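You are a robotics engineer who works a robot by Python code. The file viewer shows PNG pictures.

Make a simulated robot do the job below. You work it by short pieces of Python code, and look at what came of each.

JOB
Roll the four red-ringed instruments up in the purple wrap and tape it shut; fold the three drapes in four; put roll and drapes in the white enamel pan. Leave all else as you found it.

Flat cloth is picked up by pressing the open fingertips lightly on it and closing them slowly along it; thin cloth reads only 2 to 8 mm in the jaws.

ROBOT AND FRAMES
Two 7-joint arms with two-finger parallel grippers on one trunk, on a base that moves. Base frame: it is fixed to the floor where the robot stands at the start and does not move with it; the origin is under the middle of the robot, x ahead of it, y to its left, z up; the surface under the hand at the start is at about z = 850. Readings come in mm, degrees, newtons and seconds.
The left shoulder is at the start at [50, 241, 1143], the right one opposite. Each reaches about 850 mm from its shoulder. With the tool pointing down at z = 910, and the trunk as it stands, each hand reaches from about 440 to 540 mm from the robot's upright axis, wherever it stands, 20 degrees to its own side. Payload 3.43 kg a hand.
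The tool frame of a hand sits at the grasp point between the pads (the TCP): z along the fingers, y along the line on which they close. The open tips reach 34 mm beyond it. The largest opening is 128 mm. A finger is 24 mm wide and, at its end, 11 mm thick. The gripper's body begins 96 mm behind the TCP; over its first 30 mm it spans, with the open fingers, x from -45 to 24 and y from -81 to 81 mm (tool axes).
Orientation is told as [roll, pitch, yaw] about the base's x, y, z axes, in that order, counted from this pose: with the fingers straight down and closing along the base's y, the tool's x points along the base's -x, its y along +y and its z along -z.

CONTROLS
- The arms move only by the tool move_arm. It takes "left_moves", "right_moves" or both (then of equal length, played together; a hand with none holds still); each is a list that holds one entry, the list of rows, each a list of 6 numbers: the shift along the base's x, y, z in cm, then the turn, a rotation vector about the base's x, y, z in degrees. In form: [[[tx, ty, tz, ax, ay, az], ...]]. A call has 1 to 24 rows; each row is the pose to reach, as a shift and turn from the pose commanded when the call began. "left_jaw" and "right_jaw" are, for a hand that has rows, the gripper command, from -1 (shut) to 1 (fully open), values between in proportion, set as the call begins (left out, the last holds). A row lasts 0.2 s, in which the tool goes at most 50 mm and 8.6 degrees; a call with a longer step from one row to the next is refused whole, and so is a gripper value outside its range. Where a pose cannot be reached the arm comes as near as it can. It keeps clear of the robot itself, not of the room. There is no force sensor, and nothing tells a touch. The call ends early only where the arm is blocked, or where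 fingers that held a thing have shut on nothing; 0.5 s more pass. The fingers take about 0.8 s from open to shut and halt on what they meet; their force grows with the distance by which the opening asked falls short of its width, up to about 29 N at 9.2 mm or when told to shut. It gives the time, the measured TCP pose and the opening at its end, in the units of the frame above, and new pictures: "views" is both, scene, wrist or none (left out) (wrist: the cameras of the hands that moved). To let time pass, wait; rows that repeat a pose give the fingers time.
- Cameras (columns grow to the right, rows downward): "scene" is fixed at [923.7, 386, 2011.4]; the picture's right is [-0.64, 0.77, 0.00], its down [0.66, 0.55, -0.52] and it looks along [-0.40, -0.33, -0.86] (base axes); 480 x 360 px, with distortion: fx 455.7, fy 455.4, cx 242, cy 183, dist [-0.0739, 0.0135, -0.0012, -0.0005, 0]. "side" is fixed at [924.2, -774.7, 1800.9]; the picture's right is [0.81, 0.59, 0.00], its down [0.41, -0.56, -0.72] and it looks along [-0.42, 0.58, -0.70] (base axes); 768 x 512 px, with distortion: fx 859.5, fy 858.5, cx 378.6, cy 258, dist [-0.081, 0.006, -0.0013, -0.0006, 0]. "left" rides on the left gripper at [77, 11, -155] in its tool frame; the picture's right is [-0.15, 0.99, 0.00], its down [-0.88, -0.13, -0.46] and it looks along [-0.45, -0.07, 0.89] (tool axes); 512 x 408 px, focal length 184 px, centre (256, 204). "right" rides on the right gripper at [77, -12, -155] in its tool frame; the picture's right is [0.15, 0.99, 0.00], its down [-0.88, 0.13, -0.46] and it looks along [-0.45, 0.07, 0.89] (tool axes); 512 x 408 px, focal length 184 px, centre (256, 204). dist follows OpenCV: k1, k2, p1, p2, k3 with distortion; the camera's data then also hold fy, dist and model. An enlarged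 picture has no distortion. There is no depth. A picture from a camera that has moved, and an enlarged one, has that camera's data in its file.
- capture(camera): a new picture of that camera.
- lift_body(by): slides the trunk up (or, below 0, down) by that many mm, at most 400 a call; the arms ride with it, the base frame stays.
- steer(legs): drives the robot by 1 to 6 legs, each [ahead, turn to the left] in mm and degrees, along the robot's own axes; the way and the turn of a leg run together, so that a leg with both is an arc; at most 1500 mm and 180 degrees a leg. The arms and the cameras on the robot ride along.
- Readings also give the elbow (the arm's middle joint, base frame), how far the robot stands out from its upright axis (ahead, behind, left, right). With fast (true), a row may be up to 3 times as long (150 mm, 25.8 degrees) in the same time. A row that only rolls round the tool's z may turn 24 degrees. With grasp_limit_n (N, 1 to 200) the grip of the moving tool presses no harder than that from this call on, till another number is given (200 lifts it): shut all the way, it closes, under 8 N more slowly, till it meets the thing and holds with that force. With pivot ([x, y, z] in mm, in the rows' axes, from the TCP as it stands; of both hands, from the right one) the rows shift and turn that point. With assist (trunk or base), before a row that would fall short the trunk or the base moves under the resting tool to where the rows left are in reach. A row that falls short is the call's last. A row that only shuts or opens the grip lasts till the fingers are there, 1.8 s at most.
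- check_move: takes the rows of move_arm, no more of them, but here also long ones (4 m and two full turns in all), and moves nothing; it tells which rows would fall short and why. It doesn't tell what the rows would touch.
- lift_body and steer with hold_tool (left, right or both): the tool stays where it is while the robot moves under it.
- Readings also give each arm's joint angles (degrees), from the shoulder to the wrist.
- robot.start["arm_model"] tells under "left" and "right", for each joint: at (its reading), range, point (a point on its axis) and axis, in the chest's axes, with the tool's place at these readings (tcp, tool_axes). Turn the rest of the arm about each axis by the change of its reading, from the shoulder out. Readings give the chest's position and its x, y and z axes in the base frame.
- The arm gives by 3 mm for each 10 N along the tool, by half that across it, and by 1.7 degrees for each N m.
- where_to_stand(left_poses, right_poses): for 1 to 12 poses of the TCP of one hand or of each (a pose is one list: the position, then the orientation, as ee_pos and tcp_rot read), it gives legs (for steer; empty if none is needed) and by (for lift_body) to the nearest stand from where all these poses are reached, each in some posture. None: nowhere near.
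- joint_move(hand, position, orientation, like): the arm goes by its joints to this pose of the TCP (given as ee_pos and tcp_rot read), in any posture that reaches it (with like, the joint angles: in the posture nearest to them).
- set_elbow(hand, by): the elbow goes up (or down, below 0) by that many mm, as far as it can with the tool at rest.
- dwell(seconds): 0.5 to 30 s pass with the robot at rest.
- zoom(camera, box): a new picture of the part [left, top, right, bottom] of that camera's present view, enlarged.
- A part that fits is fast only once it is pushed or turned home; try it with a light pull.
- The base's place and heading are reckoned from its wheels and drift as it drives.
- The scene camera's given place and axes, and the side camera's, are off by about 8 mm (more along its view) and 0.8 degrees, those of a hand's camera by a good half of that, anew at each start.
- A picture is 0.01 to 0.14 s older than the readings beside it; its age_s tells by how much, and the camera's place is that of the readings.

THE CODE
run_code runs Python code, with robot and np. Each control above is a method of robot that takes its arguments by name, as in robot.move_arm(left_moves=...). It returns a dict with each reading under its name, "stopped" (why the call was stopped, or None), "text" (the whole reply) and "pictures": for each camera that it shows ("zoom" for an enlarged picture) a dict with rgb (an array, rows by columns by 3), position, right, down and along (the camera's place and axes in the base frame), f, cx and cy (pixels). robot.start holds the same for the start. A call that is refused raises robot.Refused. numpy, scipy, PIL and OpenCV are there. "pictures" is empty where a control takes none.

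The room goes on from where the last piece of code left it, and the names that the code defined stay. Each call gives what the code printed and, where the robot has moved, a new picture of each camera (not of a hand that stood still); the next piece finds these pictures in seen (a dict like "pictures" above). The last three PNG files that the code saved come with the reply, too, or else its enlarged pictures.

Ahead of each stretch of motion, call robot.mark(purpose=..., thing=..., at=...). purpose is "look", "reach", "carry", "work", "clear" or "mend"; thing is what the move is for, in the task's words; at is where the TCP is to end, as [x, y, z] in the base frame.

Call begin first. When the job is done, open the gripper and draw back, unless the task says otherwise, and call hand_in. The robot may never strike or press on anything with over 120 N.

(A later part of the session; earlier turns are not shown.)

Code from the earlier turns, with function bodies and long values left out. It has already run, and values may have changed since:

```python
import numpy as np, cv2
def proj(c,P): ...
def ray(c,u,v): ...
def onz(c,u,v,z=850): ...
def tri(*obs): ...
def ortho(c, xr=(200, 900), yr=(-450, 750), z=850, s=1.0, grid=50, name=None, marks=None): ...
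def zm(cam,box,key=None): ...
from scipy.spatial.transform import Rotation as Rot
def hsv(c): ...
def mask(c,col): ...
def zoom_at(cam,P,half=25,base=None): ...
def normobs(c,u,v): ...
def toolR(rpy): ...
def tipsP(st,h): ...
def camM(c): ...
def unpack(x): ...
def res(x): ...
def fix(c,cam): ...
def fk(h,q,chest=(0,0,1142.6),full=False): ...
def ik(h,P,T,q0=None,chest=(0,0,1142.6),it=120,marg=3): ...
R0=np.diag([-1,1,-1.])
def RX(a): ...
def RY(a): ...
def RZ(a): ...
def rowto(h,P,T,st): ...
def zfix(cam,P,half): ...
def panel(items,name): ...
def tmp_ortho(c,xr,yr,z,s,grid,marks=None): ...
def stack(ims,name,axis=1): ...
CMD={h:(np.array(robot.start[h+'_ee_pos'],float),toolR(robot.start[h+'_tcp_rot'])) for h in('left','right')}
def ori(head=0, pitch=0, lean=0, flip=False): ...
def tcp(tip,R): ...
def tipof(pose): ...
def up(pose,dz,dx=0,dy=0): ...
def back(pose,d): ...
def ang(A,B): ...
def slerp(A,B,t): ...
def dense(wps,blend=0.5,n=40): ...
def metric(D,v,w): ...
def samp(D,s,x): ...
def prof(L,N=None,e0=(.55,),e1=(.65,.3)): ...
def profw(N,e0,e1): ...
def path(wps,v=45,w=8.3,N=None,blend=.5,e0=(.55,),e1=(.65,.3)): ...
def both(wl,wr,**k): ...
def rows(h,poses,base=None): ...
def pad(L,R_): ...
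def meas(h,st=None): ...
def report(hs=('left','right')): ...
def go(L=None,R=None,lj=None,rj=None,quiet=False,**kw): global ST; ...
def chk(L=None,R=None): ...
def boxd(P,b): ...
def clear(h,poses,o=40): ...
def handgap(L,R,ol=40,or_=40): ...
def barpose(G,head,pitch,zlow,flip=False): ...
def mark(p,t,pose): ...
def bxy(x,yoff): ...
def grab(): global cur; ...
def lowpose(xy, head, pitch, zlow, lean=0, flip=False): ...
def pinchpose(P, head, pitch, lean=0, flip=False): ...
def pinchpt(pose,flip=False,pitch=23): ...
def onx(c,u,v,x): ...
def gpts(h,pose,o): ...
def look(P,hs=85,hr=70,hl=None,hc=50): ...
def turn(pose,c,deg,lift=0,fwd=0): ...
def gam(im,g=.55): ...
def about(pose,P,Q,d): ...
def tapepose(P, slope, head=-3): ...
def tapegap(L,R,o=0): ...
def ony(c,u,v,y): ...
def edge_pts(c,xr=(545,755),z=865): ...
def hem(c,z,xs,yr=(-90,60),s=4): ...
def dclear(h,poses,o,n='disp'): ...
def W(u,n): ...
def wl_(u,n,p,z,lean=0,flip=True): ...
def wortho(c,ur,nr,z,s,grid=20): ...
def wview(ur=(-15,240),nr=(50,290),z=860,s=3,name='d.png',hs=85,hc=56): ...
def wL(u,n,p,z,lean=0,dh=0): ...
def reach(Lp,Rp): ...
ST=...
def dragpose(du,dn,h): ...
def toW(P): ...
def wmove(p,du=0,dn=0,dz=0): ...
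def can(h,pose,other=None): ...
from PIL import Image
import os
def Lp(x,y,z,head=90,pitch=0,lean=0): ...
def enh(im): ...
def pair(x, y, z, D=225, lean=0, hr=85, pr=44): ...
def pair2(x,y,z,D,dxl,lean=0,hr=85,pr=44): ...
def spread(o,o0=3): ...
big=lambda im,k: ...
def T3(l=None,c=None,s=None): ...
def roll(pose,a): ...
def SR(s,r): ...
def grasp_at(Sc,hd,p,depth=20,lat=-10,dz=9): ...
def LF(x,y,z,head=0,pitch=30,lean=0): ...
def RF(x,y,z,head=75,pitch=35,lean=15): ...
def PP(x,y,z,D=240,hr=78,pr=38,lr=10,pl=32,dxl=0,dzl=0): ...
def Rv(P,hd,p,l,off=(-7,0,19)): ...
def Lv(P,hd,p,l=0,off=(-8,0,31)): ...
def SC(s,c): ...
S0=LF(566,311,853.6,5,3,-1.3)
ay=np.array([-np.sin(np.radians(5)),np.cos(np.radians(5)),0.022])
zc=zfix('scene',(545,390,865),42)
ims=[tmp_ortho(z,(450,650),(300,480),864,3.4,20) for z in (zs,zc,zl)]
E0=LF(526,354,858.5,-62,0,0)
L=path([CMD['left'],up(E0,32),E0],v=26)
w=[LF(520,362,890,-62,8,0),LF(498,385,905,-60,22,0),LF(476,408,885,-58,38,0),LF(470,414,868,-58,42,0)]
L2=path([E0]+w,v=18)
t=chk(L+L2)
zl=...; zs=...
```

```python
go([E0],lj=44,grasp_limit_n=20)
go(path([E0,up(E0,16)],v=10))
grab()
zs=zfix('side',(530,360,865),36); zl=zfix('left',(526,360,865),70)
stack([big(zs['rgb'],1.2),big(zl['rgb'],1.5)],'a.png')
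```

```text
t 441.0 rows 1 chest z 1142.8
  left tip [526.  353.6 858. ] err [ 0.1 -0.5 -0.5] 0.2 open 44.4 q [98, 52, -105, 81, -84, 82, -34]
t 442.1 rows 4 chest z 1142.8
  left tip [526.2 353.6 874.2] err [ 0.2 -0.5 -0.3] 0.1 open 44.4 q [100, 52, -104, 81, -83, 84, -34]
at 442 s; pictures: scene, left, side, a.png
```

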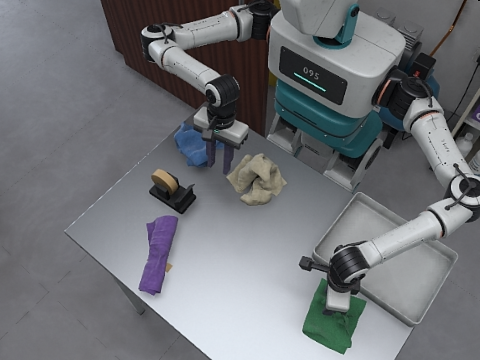

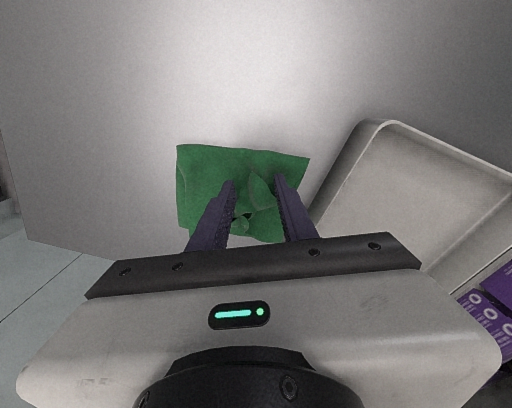

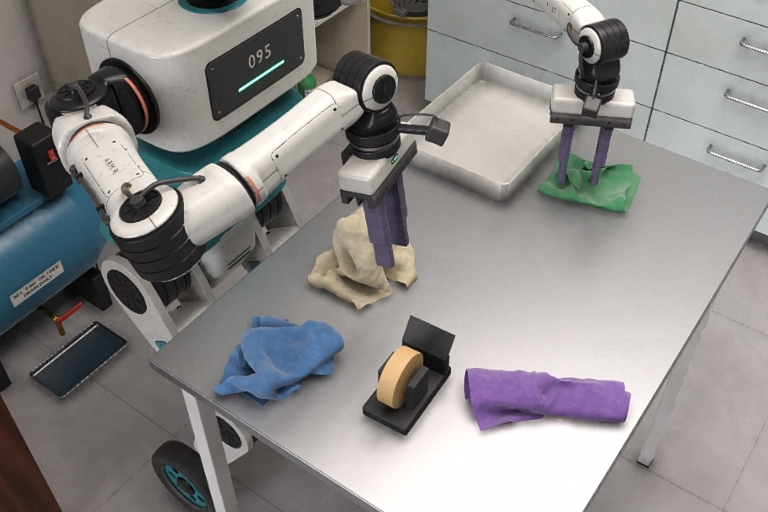

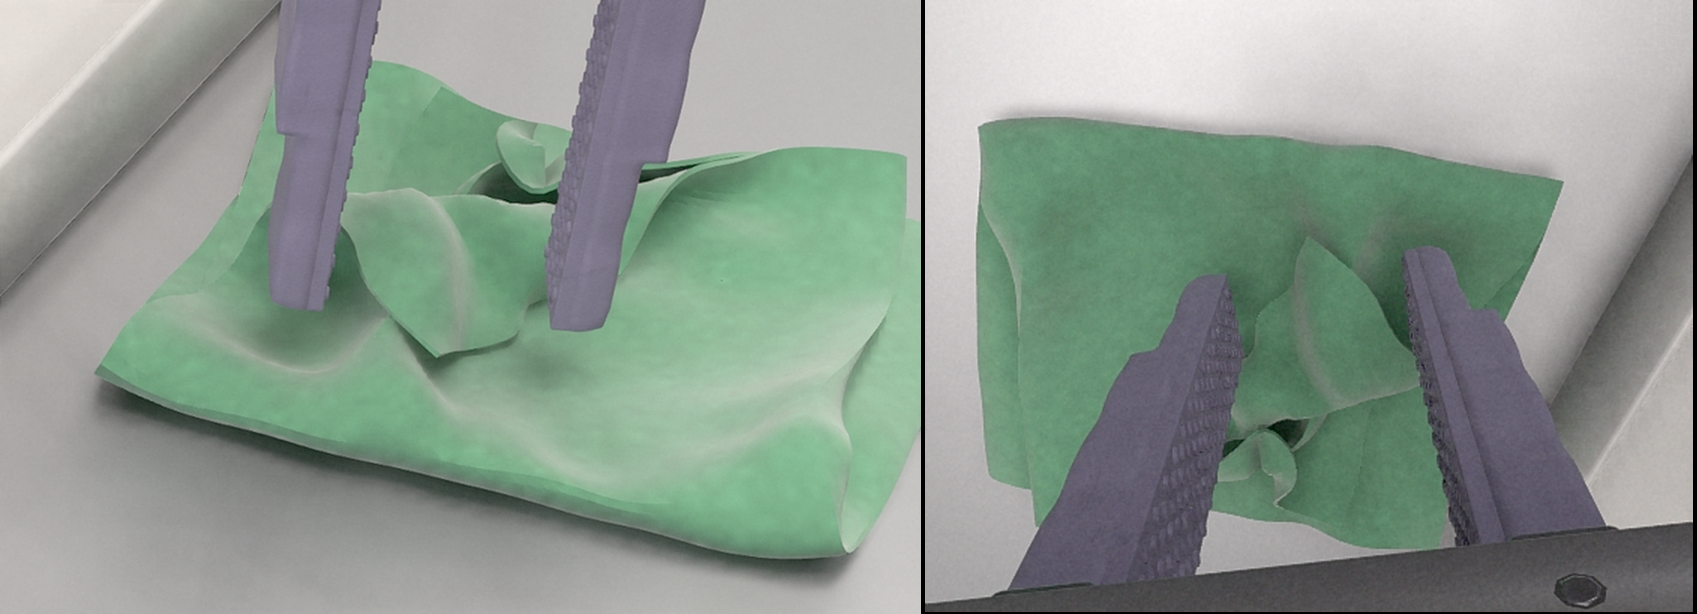

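```python
def SL(s,l): return tri((zs,s[0]/1.2,s[1]/1.2),(zl,(l[0]-925)/1.5,l[1]/1.5))
print('tip',SL((437,357),(1310,236))); print('ridge mid',SL((462,265),(1300,315))); print('ridge back',SL((425,195),(1335,400)))
print('far edge',SL((517,338),(1258,315))); print('near edge',SL((385,315),(1355,295)),SL((350,240),(1395,355))); print('under ridge',SL((400,345),(1375,230)))
```

```text
tip (array([533.5, 340.1, 867.1]), array([0.1, 0.1]))
ridge mid (array([529.4, 357.3, 877.6]), array([0.4, 0.4]))
ridge back (array([510.9, 380.2, 872.5]), array([0.7, 0.7]))
far edge (array([538.6, 371.5, 853.5]), array([0., 0.]))
near edge (array([516. , 353.5, 860.9]), array([0.3, 0.3])) (array([500.8, 364.3, 866.9]), array([1., 1.]))
under ridge (array([523.4, 332.6, 872. ]), array([4.5, 4.5]))
at 442 s; pictures: none, as the robot has not moved
```

```python
E1=LF(528.5,354,867.5,-62,0,0)
go([E1],lj=30)
go([E1],lj=0,grasp_limit_n=10)
print(ST['left_opening'])
if 0.8<ST['left_opening']<4.2:
    w=[LF(522,362,892,-62,6,0),LF(500,385,903,-62,16,0),LF(480,404,886,-62,26,0),LF(475,409,869,-62,28,0)]
    L2=path([E1]+w,v=18); chk(L2); clear('left',L2,20)
    go(L2,lj=0,grasp_limit_n=12)
grab()
zs=zfix('side',(520,390,865),45); zl=zfix('left',(500,400,865),90); zc=zfix('scene',(520,390,865),40)
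stack([big(zs['rgb'],1.2),big(zl['rgb'],1.5)],'a.png'); Image.fromarray(big(zc['rgb'],1.6)).save('b.png')
```

```text
t 442.9 rows 1 chest z 1142.8
  left tip [528.5 354.3 867.2] err [ 0.1  0.2 -0.3] 0.2 open 30.0 q [99, 52, -104, 80, -83, 84, -35]
t 444.9 rows 1 chest z 1142.8
  left tip [528.3 354.  867.1] err [ 0.   0.  -0.4] 0.3 open 3.7 q [99, 52, -104, 80, -83, 84, -35]
3.7
chk 9 every row is in reach
left clear {'fing-table': (13.1, 8), 'fing-pan': (0.0, 7)}
t 447.0 rows 9 chest z 1142.9
  left tip [475.7 408.8 869.5] err [ 0.6 -0.2  0.5] 0.3 open 3.3 q [92, 81, -98, 89, -65, 68, -60]
at 447 s; pictures: scene, left, side, a.png, b.png
```

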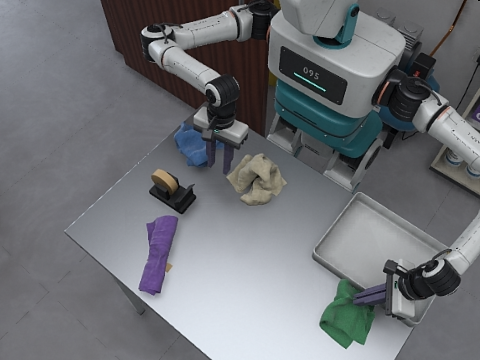

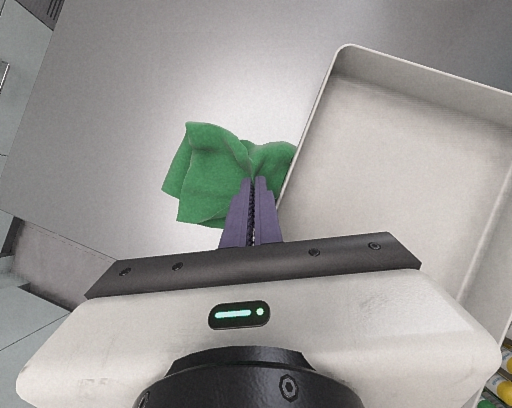

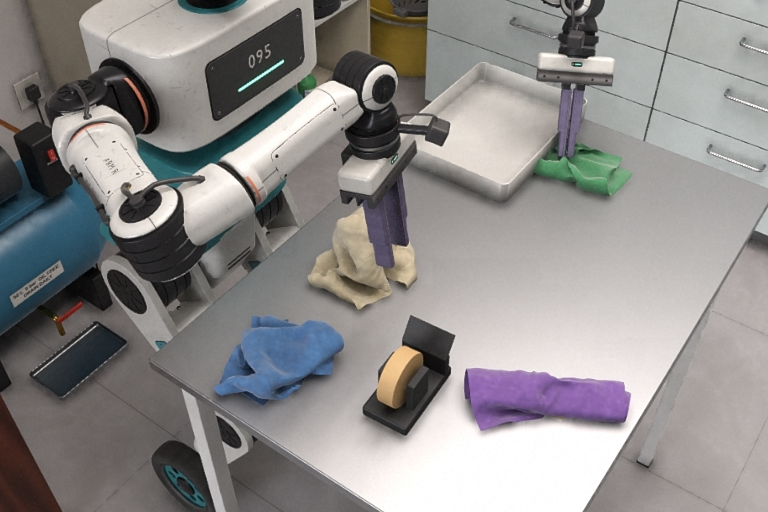

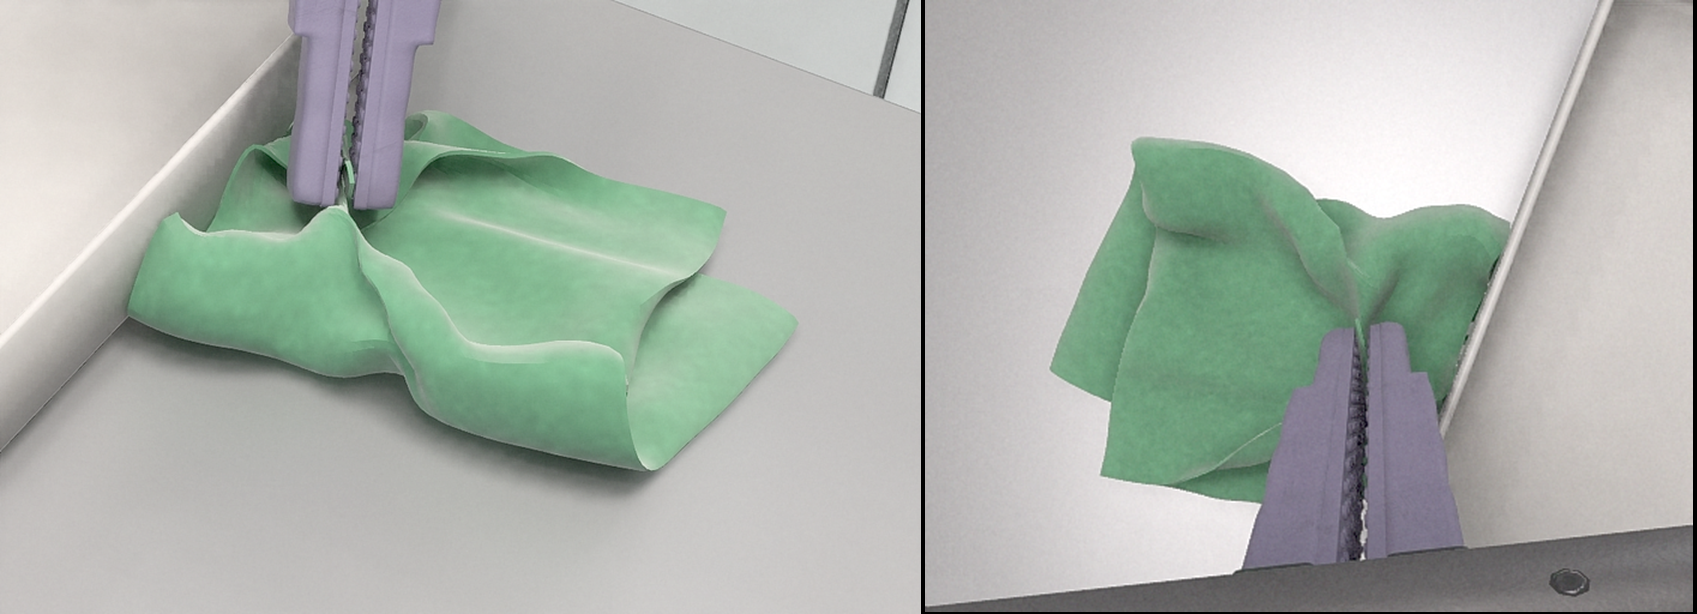

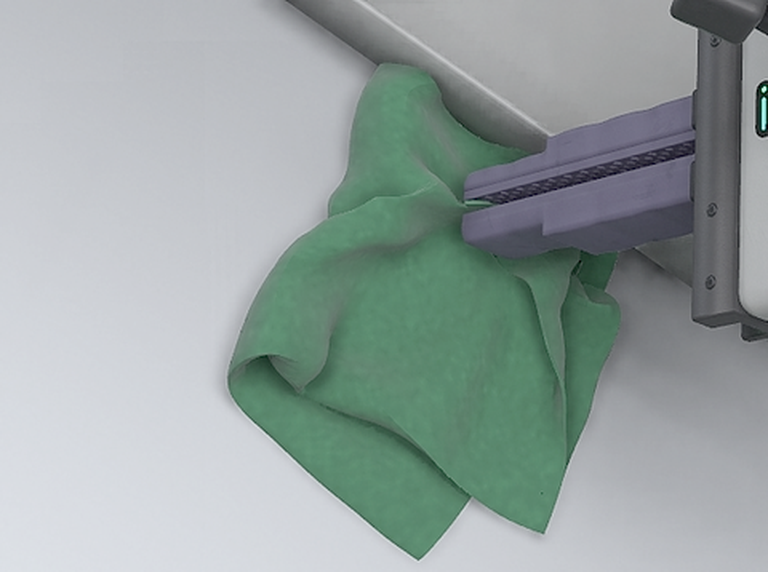

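```python
top=LF(555,170,1300,0,36)
G0=tcp((530,95,1040),ori(55,72,0,True))
wl=[CMD['left'],up(CMD['left'],70,25,-15),LF(530,300,1130,-30,30),top]
wr=[CMD['right'],tcp((460,-40,1030),ori(35,42,0,True)),back(G0,95)]
L,R=both(wl,wr,v=40,e0=(.3,.65),e1=(.75,.5,.25))
t=chk(L,R); clear('left',L,4); clear('right',R,36); handgap(L,R,4,36)
if 'every row' in t:
    mark('mend','green drape',top)
    go(L,R)
    robot.dwell(seconds=2.5)
    grab()
    zs=zfix('side',(550,160,1080),125); zc=zfix('scene',(550,160,1080),60); zr=zfix('right',(550,160,1040),110)
    stack([big(zs['rgb'],1.3),big(zr['rgb'],1.6)],'a.png'); Image.fromarray(big(zc['rgb'],1.6)).save('b.png')
```

```text
chk 16 every row is in reach
left clear {'fing-table': (23.5, 0), 'fing-pan': (8.6, 0)}
right clear {}
handgap (np.float64(243.7), 12, 'body', 'cam')
t 450.8 rows 16 chest z 1143.3
  left tip [ 554.8  170.4 1300. ] err [-0.1  0.3 -0. ] 0.1 open 3.3 q [137, 28, -90, 72, -82, 98, 45]
  right tip [ 478.6   20.2 1069.8] err [ 0.3 -0.6  0.5] 0.4 open 35.9 q [74, 52, -70, 132, -131, 38, 40]
at 454 s; pictures: scene, right, left, side, a.png, b.png
```

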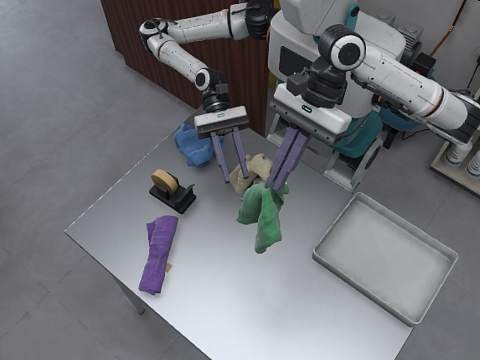

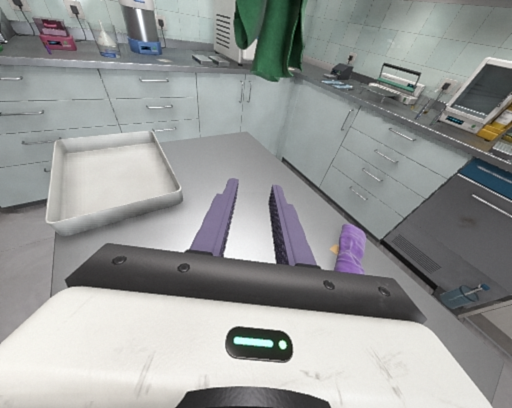

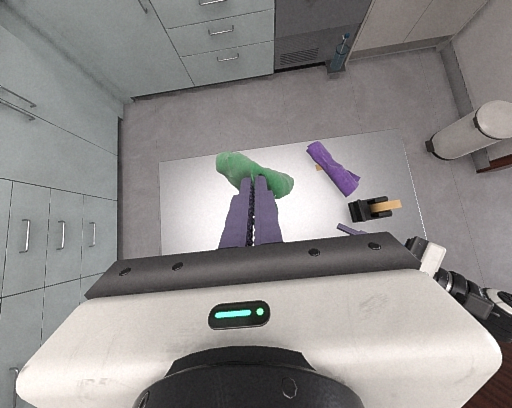

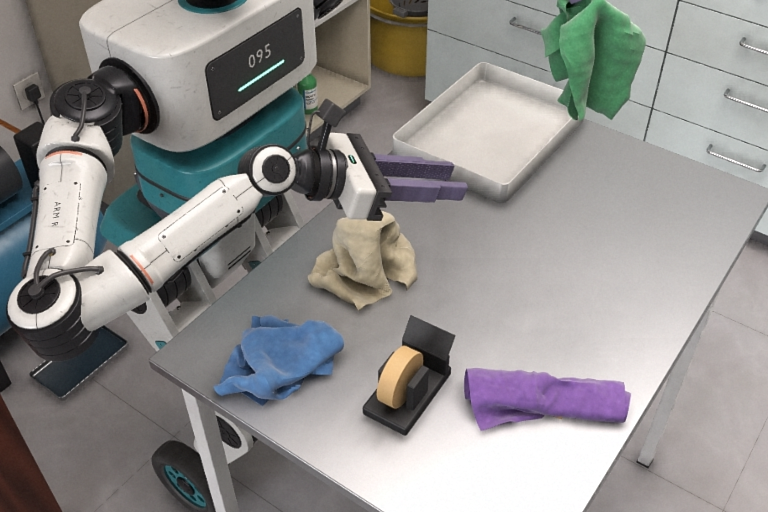

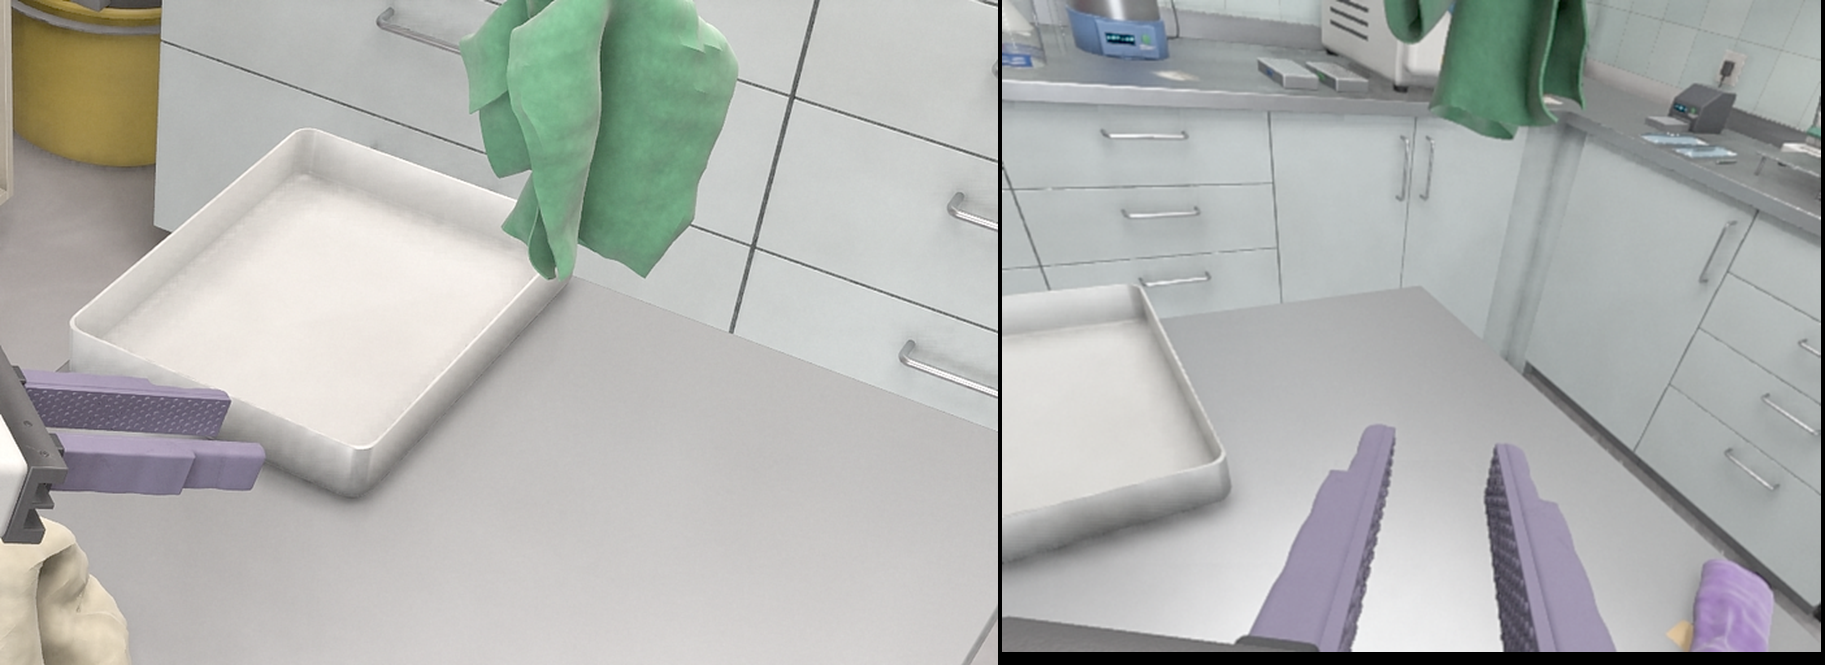

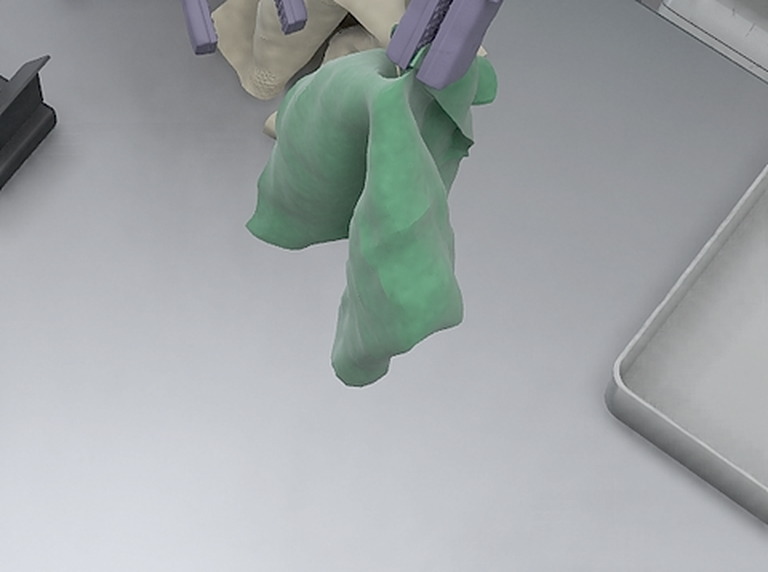

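```python
zs=zfix('side',(560,160,1190),65); zr=zfix('right',(555,160,1150),55)
stack([big(zs['rgb'],1.3),big(zr['rgb'],1.6)],'a.png')
```

```text
at 454 s; pictures: a.png
```

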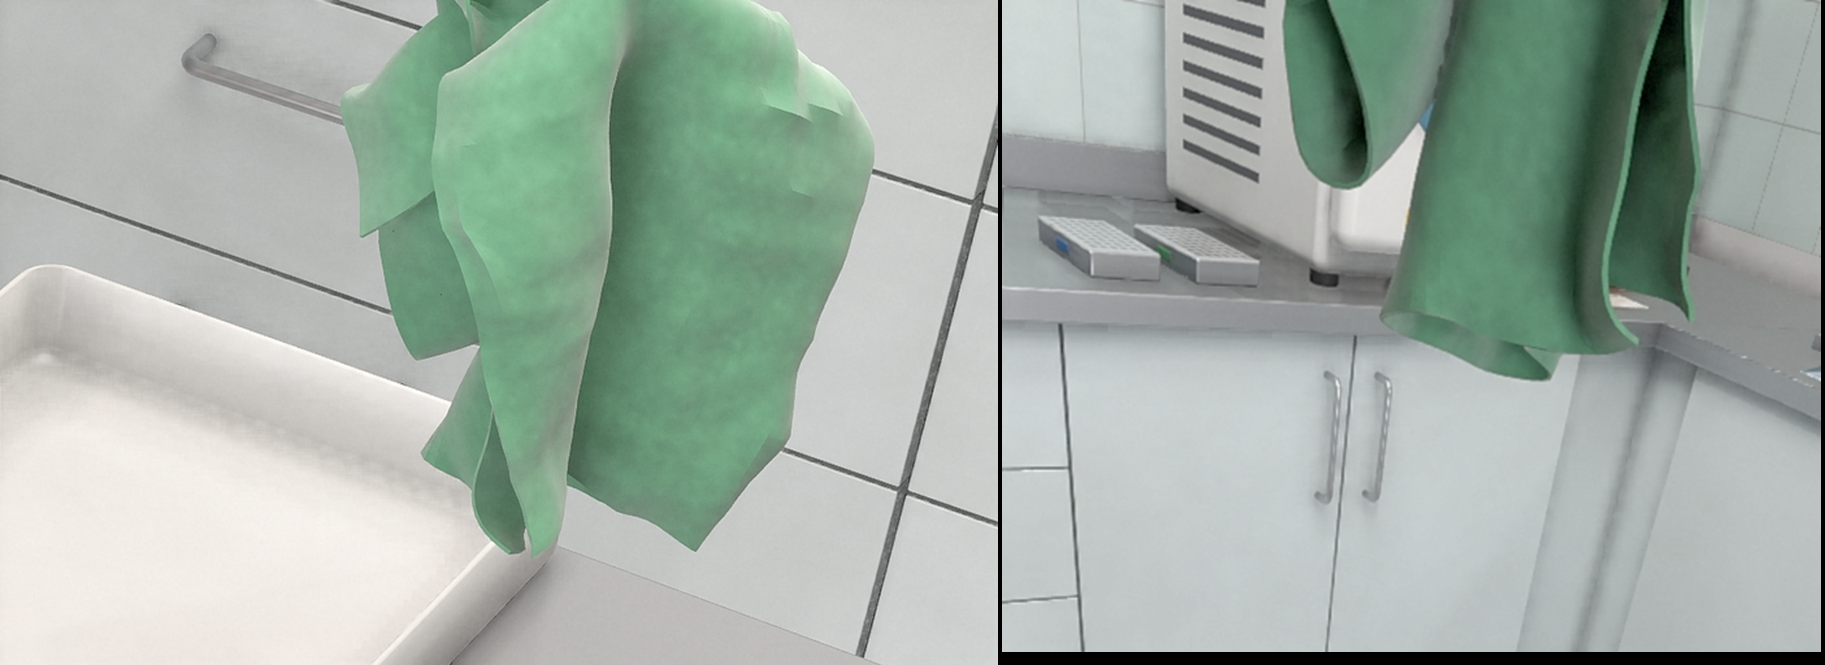

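```python
print('A',SR((522,550),(1637,343)),SR((515,553),(1637,343))); print('D',SR((537,556),(1692,320)))
print('A edge',SR((474,490),(1603,285)),SR((492,410),(1615,190))); print('D edge',SR((505,440),(1697,180)),SR((520,500),(1685,270)))
print('bend',SR((422,455),(1381,317))); print('E',SR((695,550),(1550,380)))
print('scene A/D',onz(zc,247/1.6,225/1.6,1150))
```

```text
A (array([ 591.2,  122.3, 1157.3]), array([0.3, 0.3])) (array([ 590. ,  120.7, 1157.2]), array([0.7, 0.7]))
D (array([ 598.5,  114. , 1163.5]), array([0.6, 0.6]))
A edge (array([ 575.8,  121.7, 1168.7]), array([0.9, 0.9])) (array([ 575.6,  126.7, 1186.6]), array([3.9, 3.9]))
D edge (array([ 585.4,  112.9, 1190.1]), array([2.7, 2.7])) (array([ 591.3,  114.9, 1174.3]), array([1.8, 1.8]))
bend (array([ 545. ,  157.7, 1151.3]), array([1.9, 1.9]))
E (array([ 617.2,  180.7, 1135.1]), array([0.6, 0.6]))
scene A/D [ 593.0566024   110.72288861 1150.        ]
at 454 s; pictures: none, as the robot has not moved
```

```python
T2=up(roll(CMD['left'],-85),-60,30,-10)
G0=tcp((538,122,1100),ori(52,76,0,False))
R1=back(G0,95)
Rm=tcp(tipof(CMD['right'])*0.5+tipof(R1)*0.5,CMD['right'][1]@RZ(90)); Rm2=tcp(tipof(Rm),CMD['right'][1]@RZ(-90))
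for nm,mid in (('a',Rm),('b',Rm2)):
    L,R=both([CMD['left'],T2],[CMD['right'],mid,R1],e0=(.4,.7),e1=(.7,.35))
    t=chk(L,R+[]); 
    if 'every row' in t: break
clear('right',R,36); handgap(L,R,4,36); print(nm,len(L))
```

```text
chk 24 every row is in reach
right clear {}
handgap (np.float64(164.6), 23, 'fing', 'fing')
a 24
at 454 s; pictures: scene, side
```

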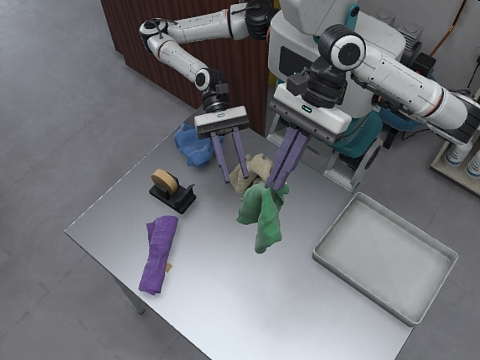

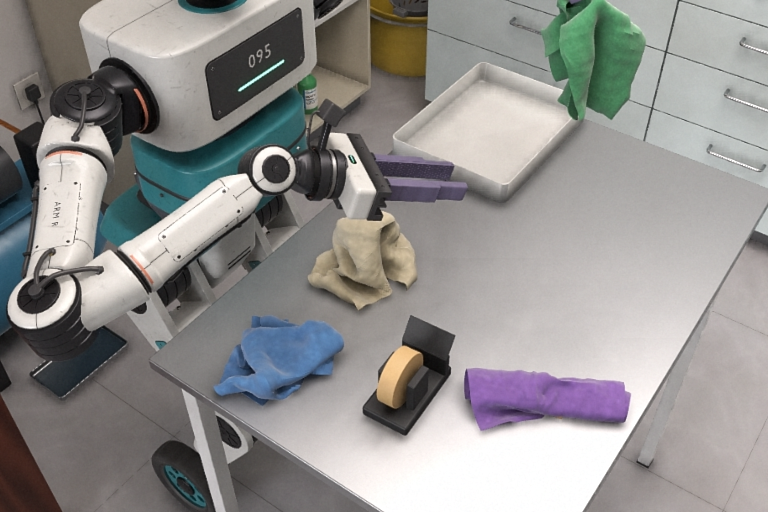

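```python
mark('mend','green drape',G0)
go(L,R,rj=44)
robot.dwell(seconds=2.0)
grab()
zs=zfix('side',(560,140,1140),70); zr=zfix('right',(550,130,1130),70); zc=zfix('scene',(560,140,1140),40)
stack([big(zs['rgb'],1.3),big(zr['rgb'],1.6)],'a.png'); Image.fromarray(big(zc['rgb'],1.6)).save('b.png')
```

```text
t 458.8 rows 24 chest z 1142.4
  left tip [ 585.6  160.1 1240.2] err [0.7 0.2 0.2] 0.1 open 3.3 q [130, 29, -90, 78, -86, 92, -36]
  right tip [ 481.4   49.  1122.9] err [ 0.3 -0.5 -0.1] 0.2 open 44.0 q [34, -10, -14, 132, -146, 93, 172]
at 461 s; pictures: scene, right, left, side, a.png, b.png
```

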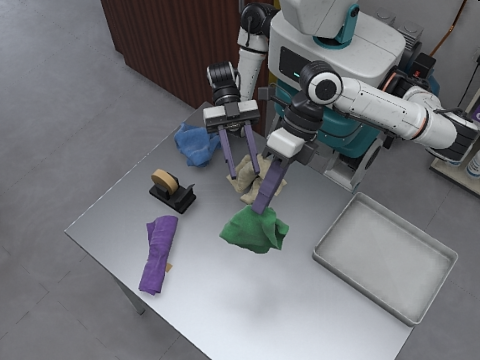

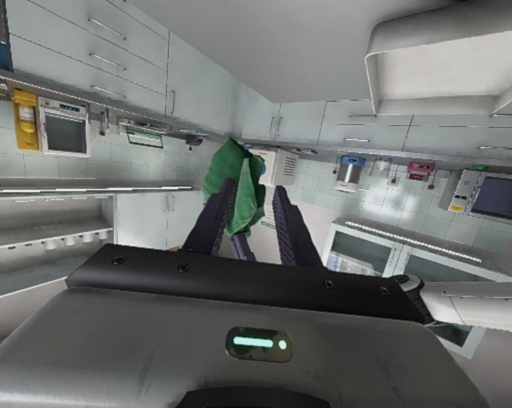

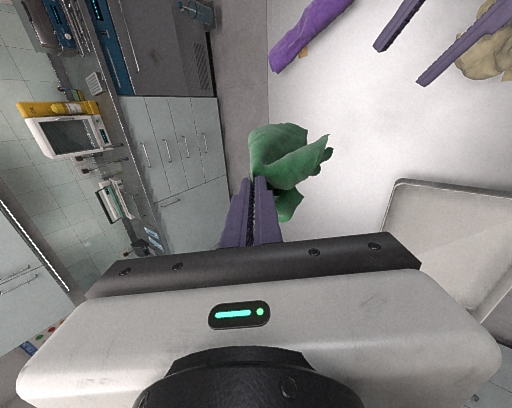

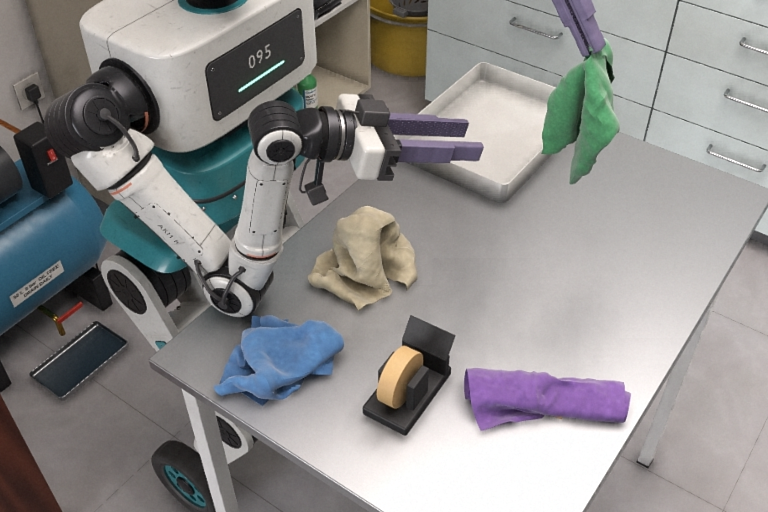

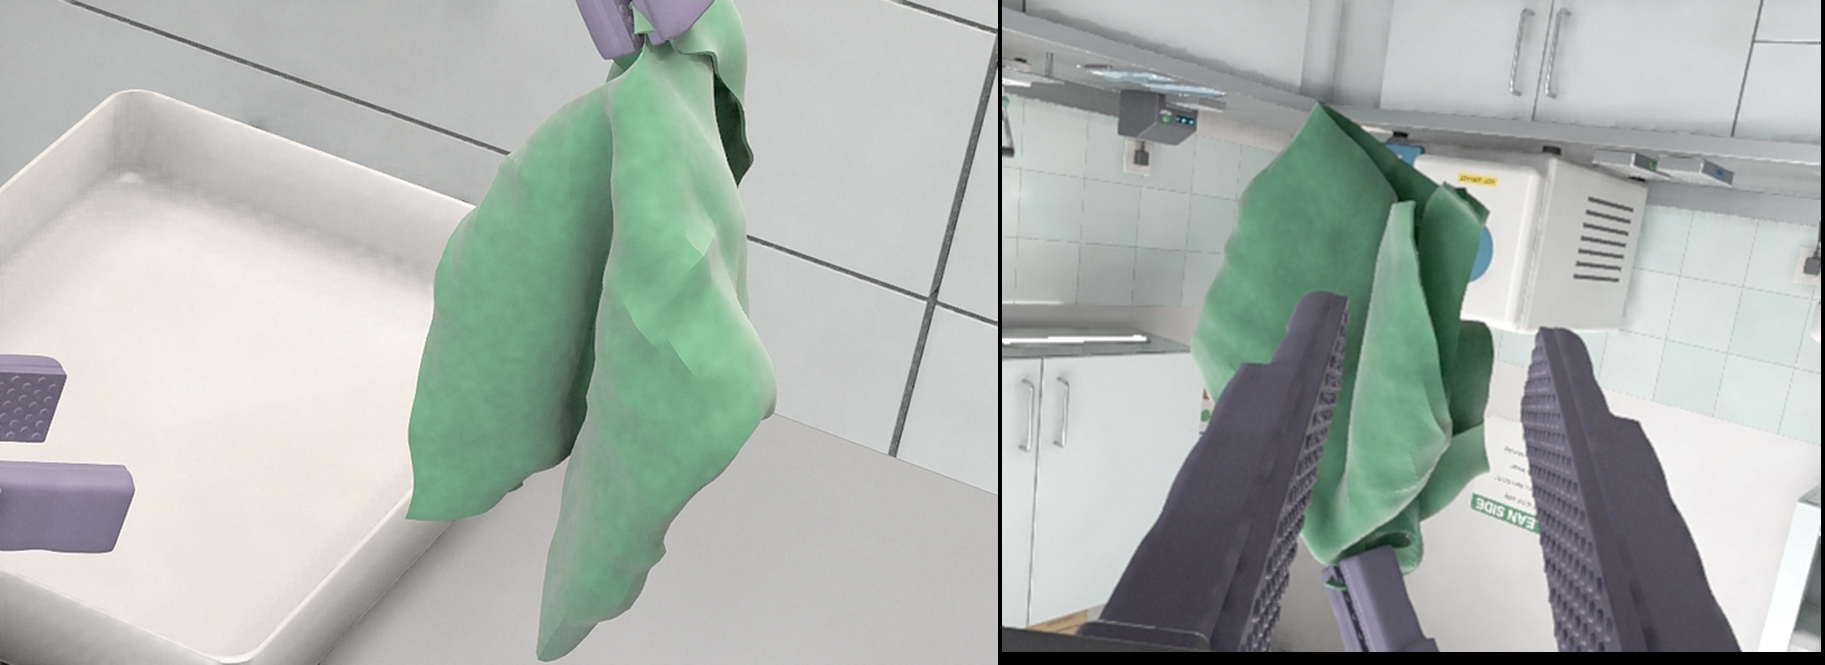

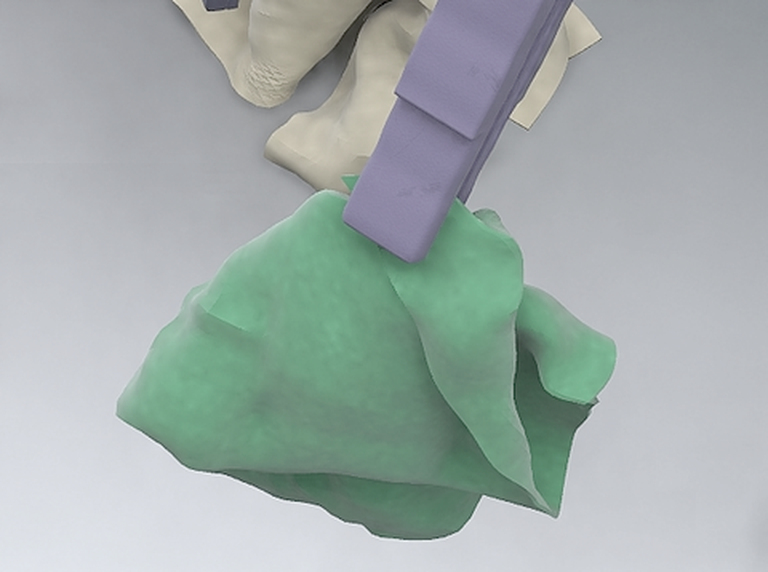

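```python
print(ST['right_elbow'], ST['right_joint angles']); print([ (j.get('range')) for j in robot.start['arm_model']['right']['joints']] if 'joints' in robot.start['arm_model']['right'] else robot.start['arm_model']['right'])
print('D',SR((407,519),(1396,204)),SR((407,519),(1412,203))); print('E',SR((540,658),(1319,102))); print('other',SR((520,488),(1445,183)))
Image.fromarray(zfix('side',(250,-230,900),70)['rgb']).save('a.png')
```

```text
[237.0, -184.0, 901.0] [34.0, -9.8, -14.0, 131.5, -146.0, 93.2, 172.4]
{'at': [127.99, 44.77, -94.11, 117.25, -55.69, 97.62, -106.12], 'range': [[-66.0, 170.0], [-23.0, 147.0], [-147.0, 147.0], [2.0, 144.0], [-164.0, 164.0], [-115.0, 115.0], [-172.0, 172.0]], 'point': [[50.0, -176.7, 0.0], [50.0, -241.1, 0.0], [102.0, -306.6, 40.6], [235.4, -445.3, 143.0], [277.2, -359.9, 167.1], [333.4, -165.7, 194.4], [333.5, -165.7, 139.4]], 'axis': [[0.0, -1.0, 0.0], [0.6156, 0.0, -0.7881], [0.5595, -0.7042, 0.437], [-0.5742, 0.0509, 0.8171], [0.2751, 0.952, 0.1341], [-0.9606, 0.278, -0.0025], [0.0028, 0.0007, -1.0]], 'slides': [False, False, False, False, False, False, False], 'tcp': [334.0, -165.6, -41.6], 'tool_axes': [[-1.0, 0.0003, -0.0028], [0.0003, 1.0, 0.0007], [0.0028, 0.0007, -1.0]]}
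D (array([ 553. ,  114.4, 1088. ]), array([0.7, 0.7])) (array([ 550.7,  118.8, 1085.9]), array([0.5, 0.5]))
E (array([ 599. ,  118.7, 1055.7]), array([0., 0.]))
other (array([ 567.7,  161.1, 1076.9]), array([1., 1.]))
at 461 s; pictures: a.png
```

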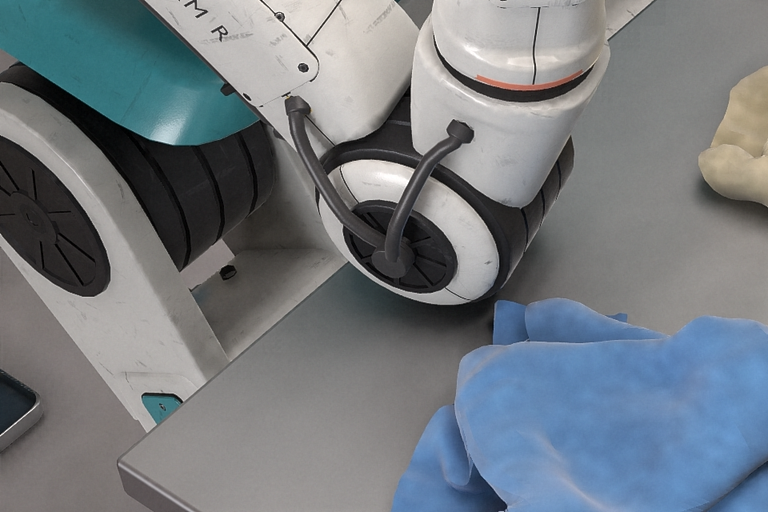

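```python
Dc=np.array([552,116.5,1087.])
def grasp_u(Sc,hd,p,depth,lat,dz,flip):
    d=np.array([np.cos(np.radians(hd)),np.sin(np.radians(hd)),0]); n=np.array([-d[1],d[0],0])
    return tcp(Sc+depth*d+lat*n+[0,0,dz],ori(hd,p,0,flip))
G=grasp_u(Dc,66,78,24,0,6,False); Pre=back(G,85)
q0=np.array(ST['right_joint angles'])
for guess in ([80,45,-85,122,-140,25,-140],[75,40,-75,122,-130,35,-140],[90,45,-95,120,-150,15,-120]):
    q1,e,er=ik('right',Pre[0],Pre[1],guess); q2,e2,_=ik('right',G[0],G[1],q1)
    print(q1.round(),round(e,1),q2.round(),round(e2,1),'elbow',fk('right',q1,full=True)[2][3].round())
q1,e,er=ik('right',Pre[0],Pre[1],[75,40,-75,122,-130,35,-140])
for t in np.linspace(0,1,9):
    P,T,pts,ax=fk('right',q0+(q1-q0)*t,full=True); print(round(t,2),(P+34*T[:,2]).round(),'elbow',pts[3].round(),'wrist',pts[5].round())
```

```text
[ 118.   40. -120.  112. -100.   -6. -155.] 0.1 [  96.   29.  -96.   99. -106.    8. -159.] 0.1 elbow [ 274. -428. 1250.]
[ 109.   43. -109.  112.  -90.    2. -169.] 0.8 [  96.   29.  -96.   99. -106.    8. -159.] 0.1 elbow [ 278. -439. 1216.]
[ 113.   42. -113.  112. -134.   -2. -123.] 0.0 [ 103.   28. -105.   99. -134.    3. -125.] 0.0 elbow [ 276. -435. 1230.]
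0.0 [ 482.   49. 1122.] elbow [ 236. -184.  901.] wrist [ 321. -158. 1188.]
0.12 [ 442.  115. 1170.] elbow [ 275. -215.  930.] wrist [ 313. -118. 1213.]
0.25 [ 396.  167. 1179.] elbow [ 307. -247.  968.] wrist [ 305.  -83. 1220.]
0.38 [ 363.  199. 1158.] elbow [ 329. -280. 1011.] wrist [ 305.  -59. 1213.]
0.5 [ 353.  208. 1126.] elbow [ 340. -313. 1057.] wrist [ 315.  -49. 1198.]
0.62 [ 369.  198. 1096.] elbow [ 340. -346. 1103.] wrist [ 335.  -56. 1182.]
0.75 [ 408.  171. 1081.] elbow [ 329. -378. 1147.] wrist [ 363.  -80. 1170.]
0.88 [ 463.  126. 1085.] elbow [ 308. -409. 1185.] wrist [ 393. -122. 1165.]
1.0 [ 528.   63. 1111.] elbow [ 278. -439. 1216.] wrist [ 418. -177. 1166.]
at 461 s; pictures: none, as the robot has not moved
```

```python
def rollrows(pose,a,step=23.5):
    n=int(np.ceil(abs(a)/step)); return [(pose[0],pose[1]@RZ(a*(i+1)/n)) for i in range(n)]
Rr=rollrows(CMD['right'],-117)
print(chk(None,Rr))
mark('mend','green drape',Rr[-1])
go(None,Rr); print(ST['right_elbow'])
ST=robot.set_elbow(hand='right',by=220); print(ST['text'][:600]); report(['right'])
```

```text
chk 5 every row is in reach
every row is in reach
t 462.5 rows 5 chest z 1142.4
  right tip [ 481.5   48.7 1123.3] err [ 0.3 -0.7  0.3] 0.2 open 44.0 q [49, 24, -35, 132, -135, 69, 84]
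[279.0, -355.0, 966.0]
clock: 464.4
left_ee_pos: [565.5, 160.3, 1267.8]
left_tcp_rot: [-35.8, 3.0, 94.1]
left_opening: 3.3
left_joint angles: [130.3, 29.0, -90.5, 78.2, -86.5, 92.3, -35.8]
left_elbow: [264.0, 374.0, 1324.0]
right_ee_pos: [461.0, 22.9, 1131.7]
right_tcp_rot: [-74.5, 26.2, 149.1]
right_opening: 44.0
right_joint angles: [101.3, 47.1, -91.8, 131.6, -145.5, 34.7, 132.6]
right_elbow: [271.0, -455.0, 1186.0]
trunk travel left (down, up): [-314.0, 87.0]
robot x, y, heading: [1.7, 2.0, -0.2]
stands out: [600.0, 280.0, 440.0, 510.0]
chest position: [-0.1, 0.1, 1142.8]
chest axes: [[1.0, 0.0, 0.0001], [0.0, 1.
  right tip [ 481.3   49.  1123.5] err [ 0.1 -0.5  0.5] 0.2 open 44.0 q [101, 47, -92, 132, -146, 35, 133]
at 465 s; pictures: scene, right, side
```

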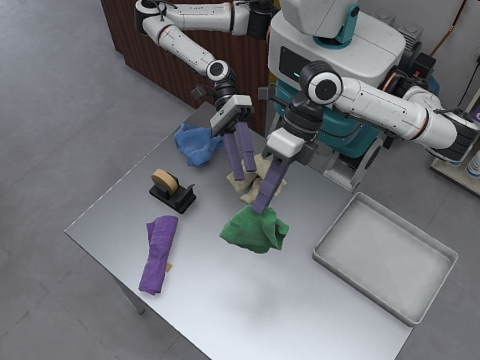

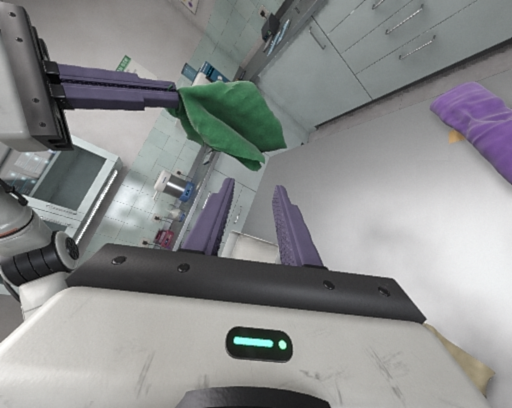

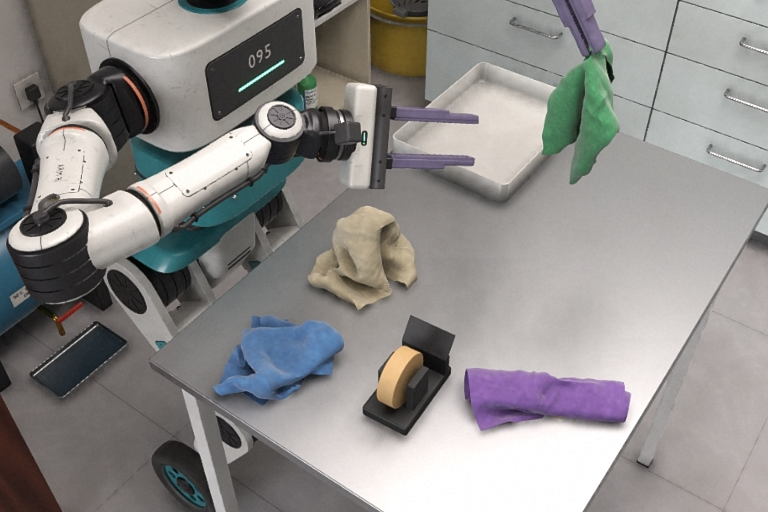

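```python
Rr=rollrows(CMD['right'],-243)
G=grasp_u(Dc,60,73,24,0,5,False)
R=Rr+path([Rr[-1],back(G,50)],v=30)
t=chk(None,R+[G])
if 'every row' in t:
    mark('mend','green drape',G)
    go(None,R,rj=34); print(ST['right_elbow'])
    grab()
    zs=zfix('side',(555,125,1100),42); zr=zfix('right',(555,125,1100),50)
    stack([big(zs['rgb'],1.3),big(zr['rgb'],1.6)],'a.png')
```

```text
chk 17 right hand would fall short: row 9, 10, 11 (row 9: the arm would meet the robot's body; short by 0.0 mm and 37.0 degrees; another posture of the arm reaches the last pose; with assist the robot looks for a place from which the rows are in reach)
at 465 s; pictures: scene, side
```

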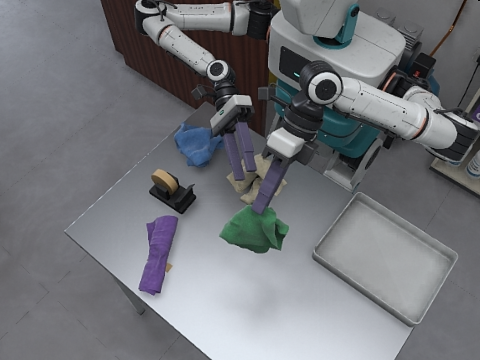

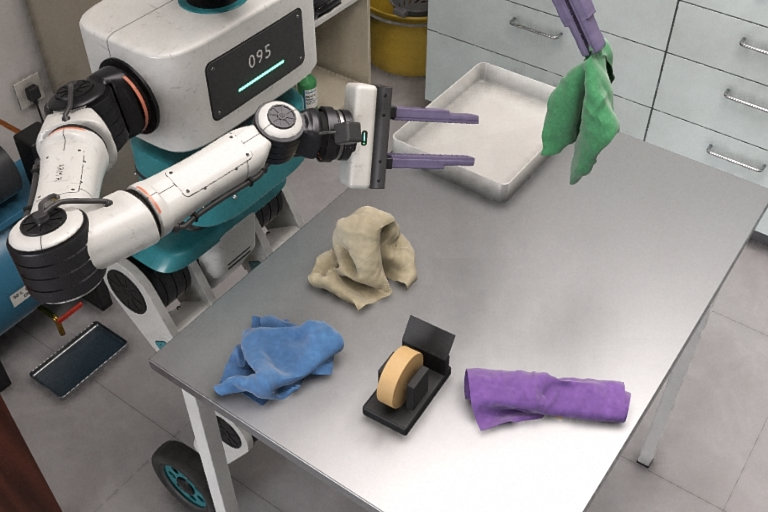

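```python
Pre=back(G,60); PreF=(Pre[0],Pre[1]@RZ(180))
R=path([CMD['right'],PreF],e1=(.8,))+rollrows(PreF,-180)
print(len(R)); t=chk(None,R+[back(G,30),G])
if 'every row' in t:
    mark('mend','green drape',G)
    go(None,R,rj=34); print(ST['right_elbow'])
    grab()
    zs=zfix('side',(555,125,1100),42); zr=zfix('right',(555,125,1100),50)
    stack([big(zs['rgb'],1.3),big(zr['rgb'],1.6)],'a.png')
```

```text
17
chk 19 right hand would fall short: row 15, 16, 17 (row 15: the arm would meet the robot's body; short by 0.0 mm and 32.0 degrees; another posture of the arm reaches the last pose; with assist the robot looks for a place from which the rows are in reach)
at 465 s; pictures: scene, side
```

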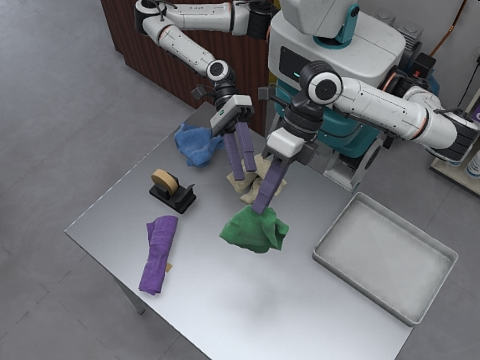

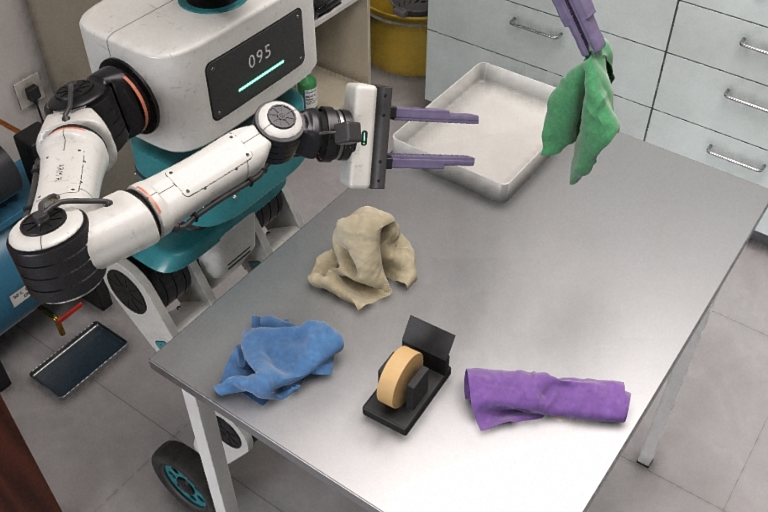

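```python
q0=np.array(ST['right_joint angles'])
Pre=back(G,60)
best=None
for g in ([85,40,-85,115,-130,20,-125],[80,38,-75,115,-120,25,-135],[90,42,-88,115,-140,18,-115]):
    q1,e,er=ik('right',Pre[0],Pre[1],g,it=200); print(q1.round(),round(e,1),fk('right',q1,full=True)[2][3].round())
# pin the elbow by solving with q7 near its goal from the start
qg=q0.copy(); qg[6]=-115; q1,e,er=ik('right',Pre[0],Pre[1],qg,it=200); print('from now',q1.round(),e,er)
for t in np.linspace(0,1,7):
    P,T,pts,ax=fk('right',q0+(q1-q0)*t,full=True); print(round(t,2),(P+34*T[:,2]).round(),'elbow',pts[3].round())
def rpy(Rm): return Rot.from_matrix(Rm@R0.T).as_euler('xyz',degrees=True)
print(rpy(meas('right')[1]),ST['right_tcp_rot'],rpy(Pre[1]))
```

```text
[ 102.   38.  -95.  112. -120.   20. -139.] 0.0 [ 301. -418. 1192.]
[  90.   38.  -82.  112. -116.   29. -149.] 0.1 [ 306. -417. 1147.]
[ 109.   37. -104.  112. -127.   15. -127.] 0.0 [ 295. -413. 1224.]
from now [ 109.   37. -104.  112. -127.   15. -128.] 0.1270793191207938 0.05920791237321849
0.0 [ 482.   49. 1124.] elbow [ 271. -455. 1186.]
0.17 [ 489.   57. 1118.] elbow [ 276. -448. 1192.]
0.33 [ 497.   64. 1113.] elbow [ 281. -442. 1198.]
0.5 [ 506.   71. 1109.] elbow [ 285. -435. 1204.]
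0.67 [ 515.   77. 1108.] elbow [ 289. -428. 1210.]
0.83 [ 525.   83. 1108.] elbow [ 293. -421. 1216.]
1.0 [ 535.   87. 1110.] elbow [ 296. -414. 1222.]
[-74.5  26.2 149.1] [-74.5, 26.2, 149.1] [ 6.36110936e-15 -7.30000000e+01  6.00000000e+01]
at 465 s; pictures: none, as the robot has not moved
```

```python
def jmove(h,pose,like):
    global ST
    ST=robot.joint_move(hand=h,position=[float(a) for a in pose[0]],orientation=[float(a) for a in rpy(pose[1])],like=[float(a) for a in like])
    CMD[h]=pose; print(ST['stopped'],ST['clock'],ST[h+'_elbow']); report([h])
mark('mend','green drape',Pre)
jmove('right',Pre,q1)
grab()
zs=zfix('side',(555,125,1100),42); zr=zfix('right',(555,125,1100),50)
stack([big(zs['rgb'],1.3),big(zr['rgb'],1.6)],'a.png')
```

```text
None 470.5 [296.0, -414.0, 1223.0]
  right tip [ 535.6   87.3 1109.3] err [ 0.3 -0.3 -0.3] 0.2 open 44.0 q [109, 37, -104, 112, -126, 15, -128]
at 470 s; pictures: scene, right, side, a.png
```

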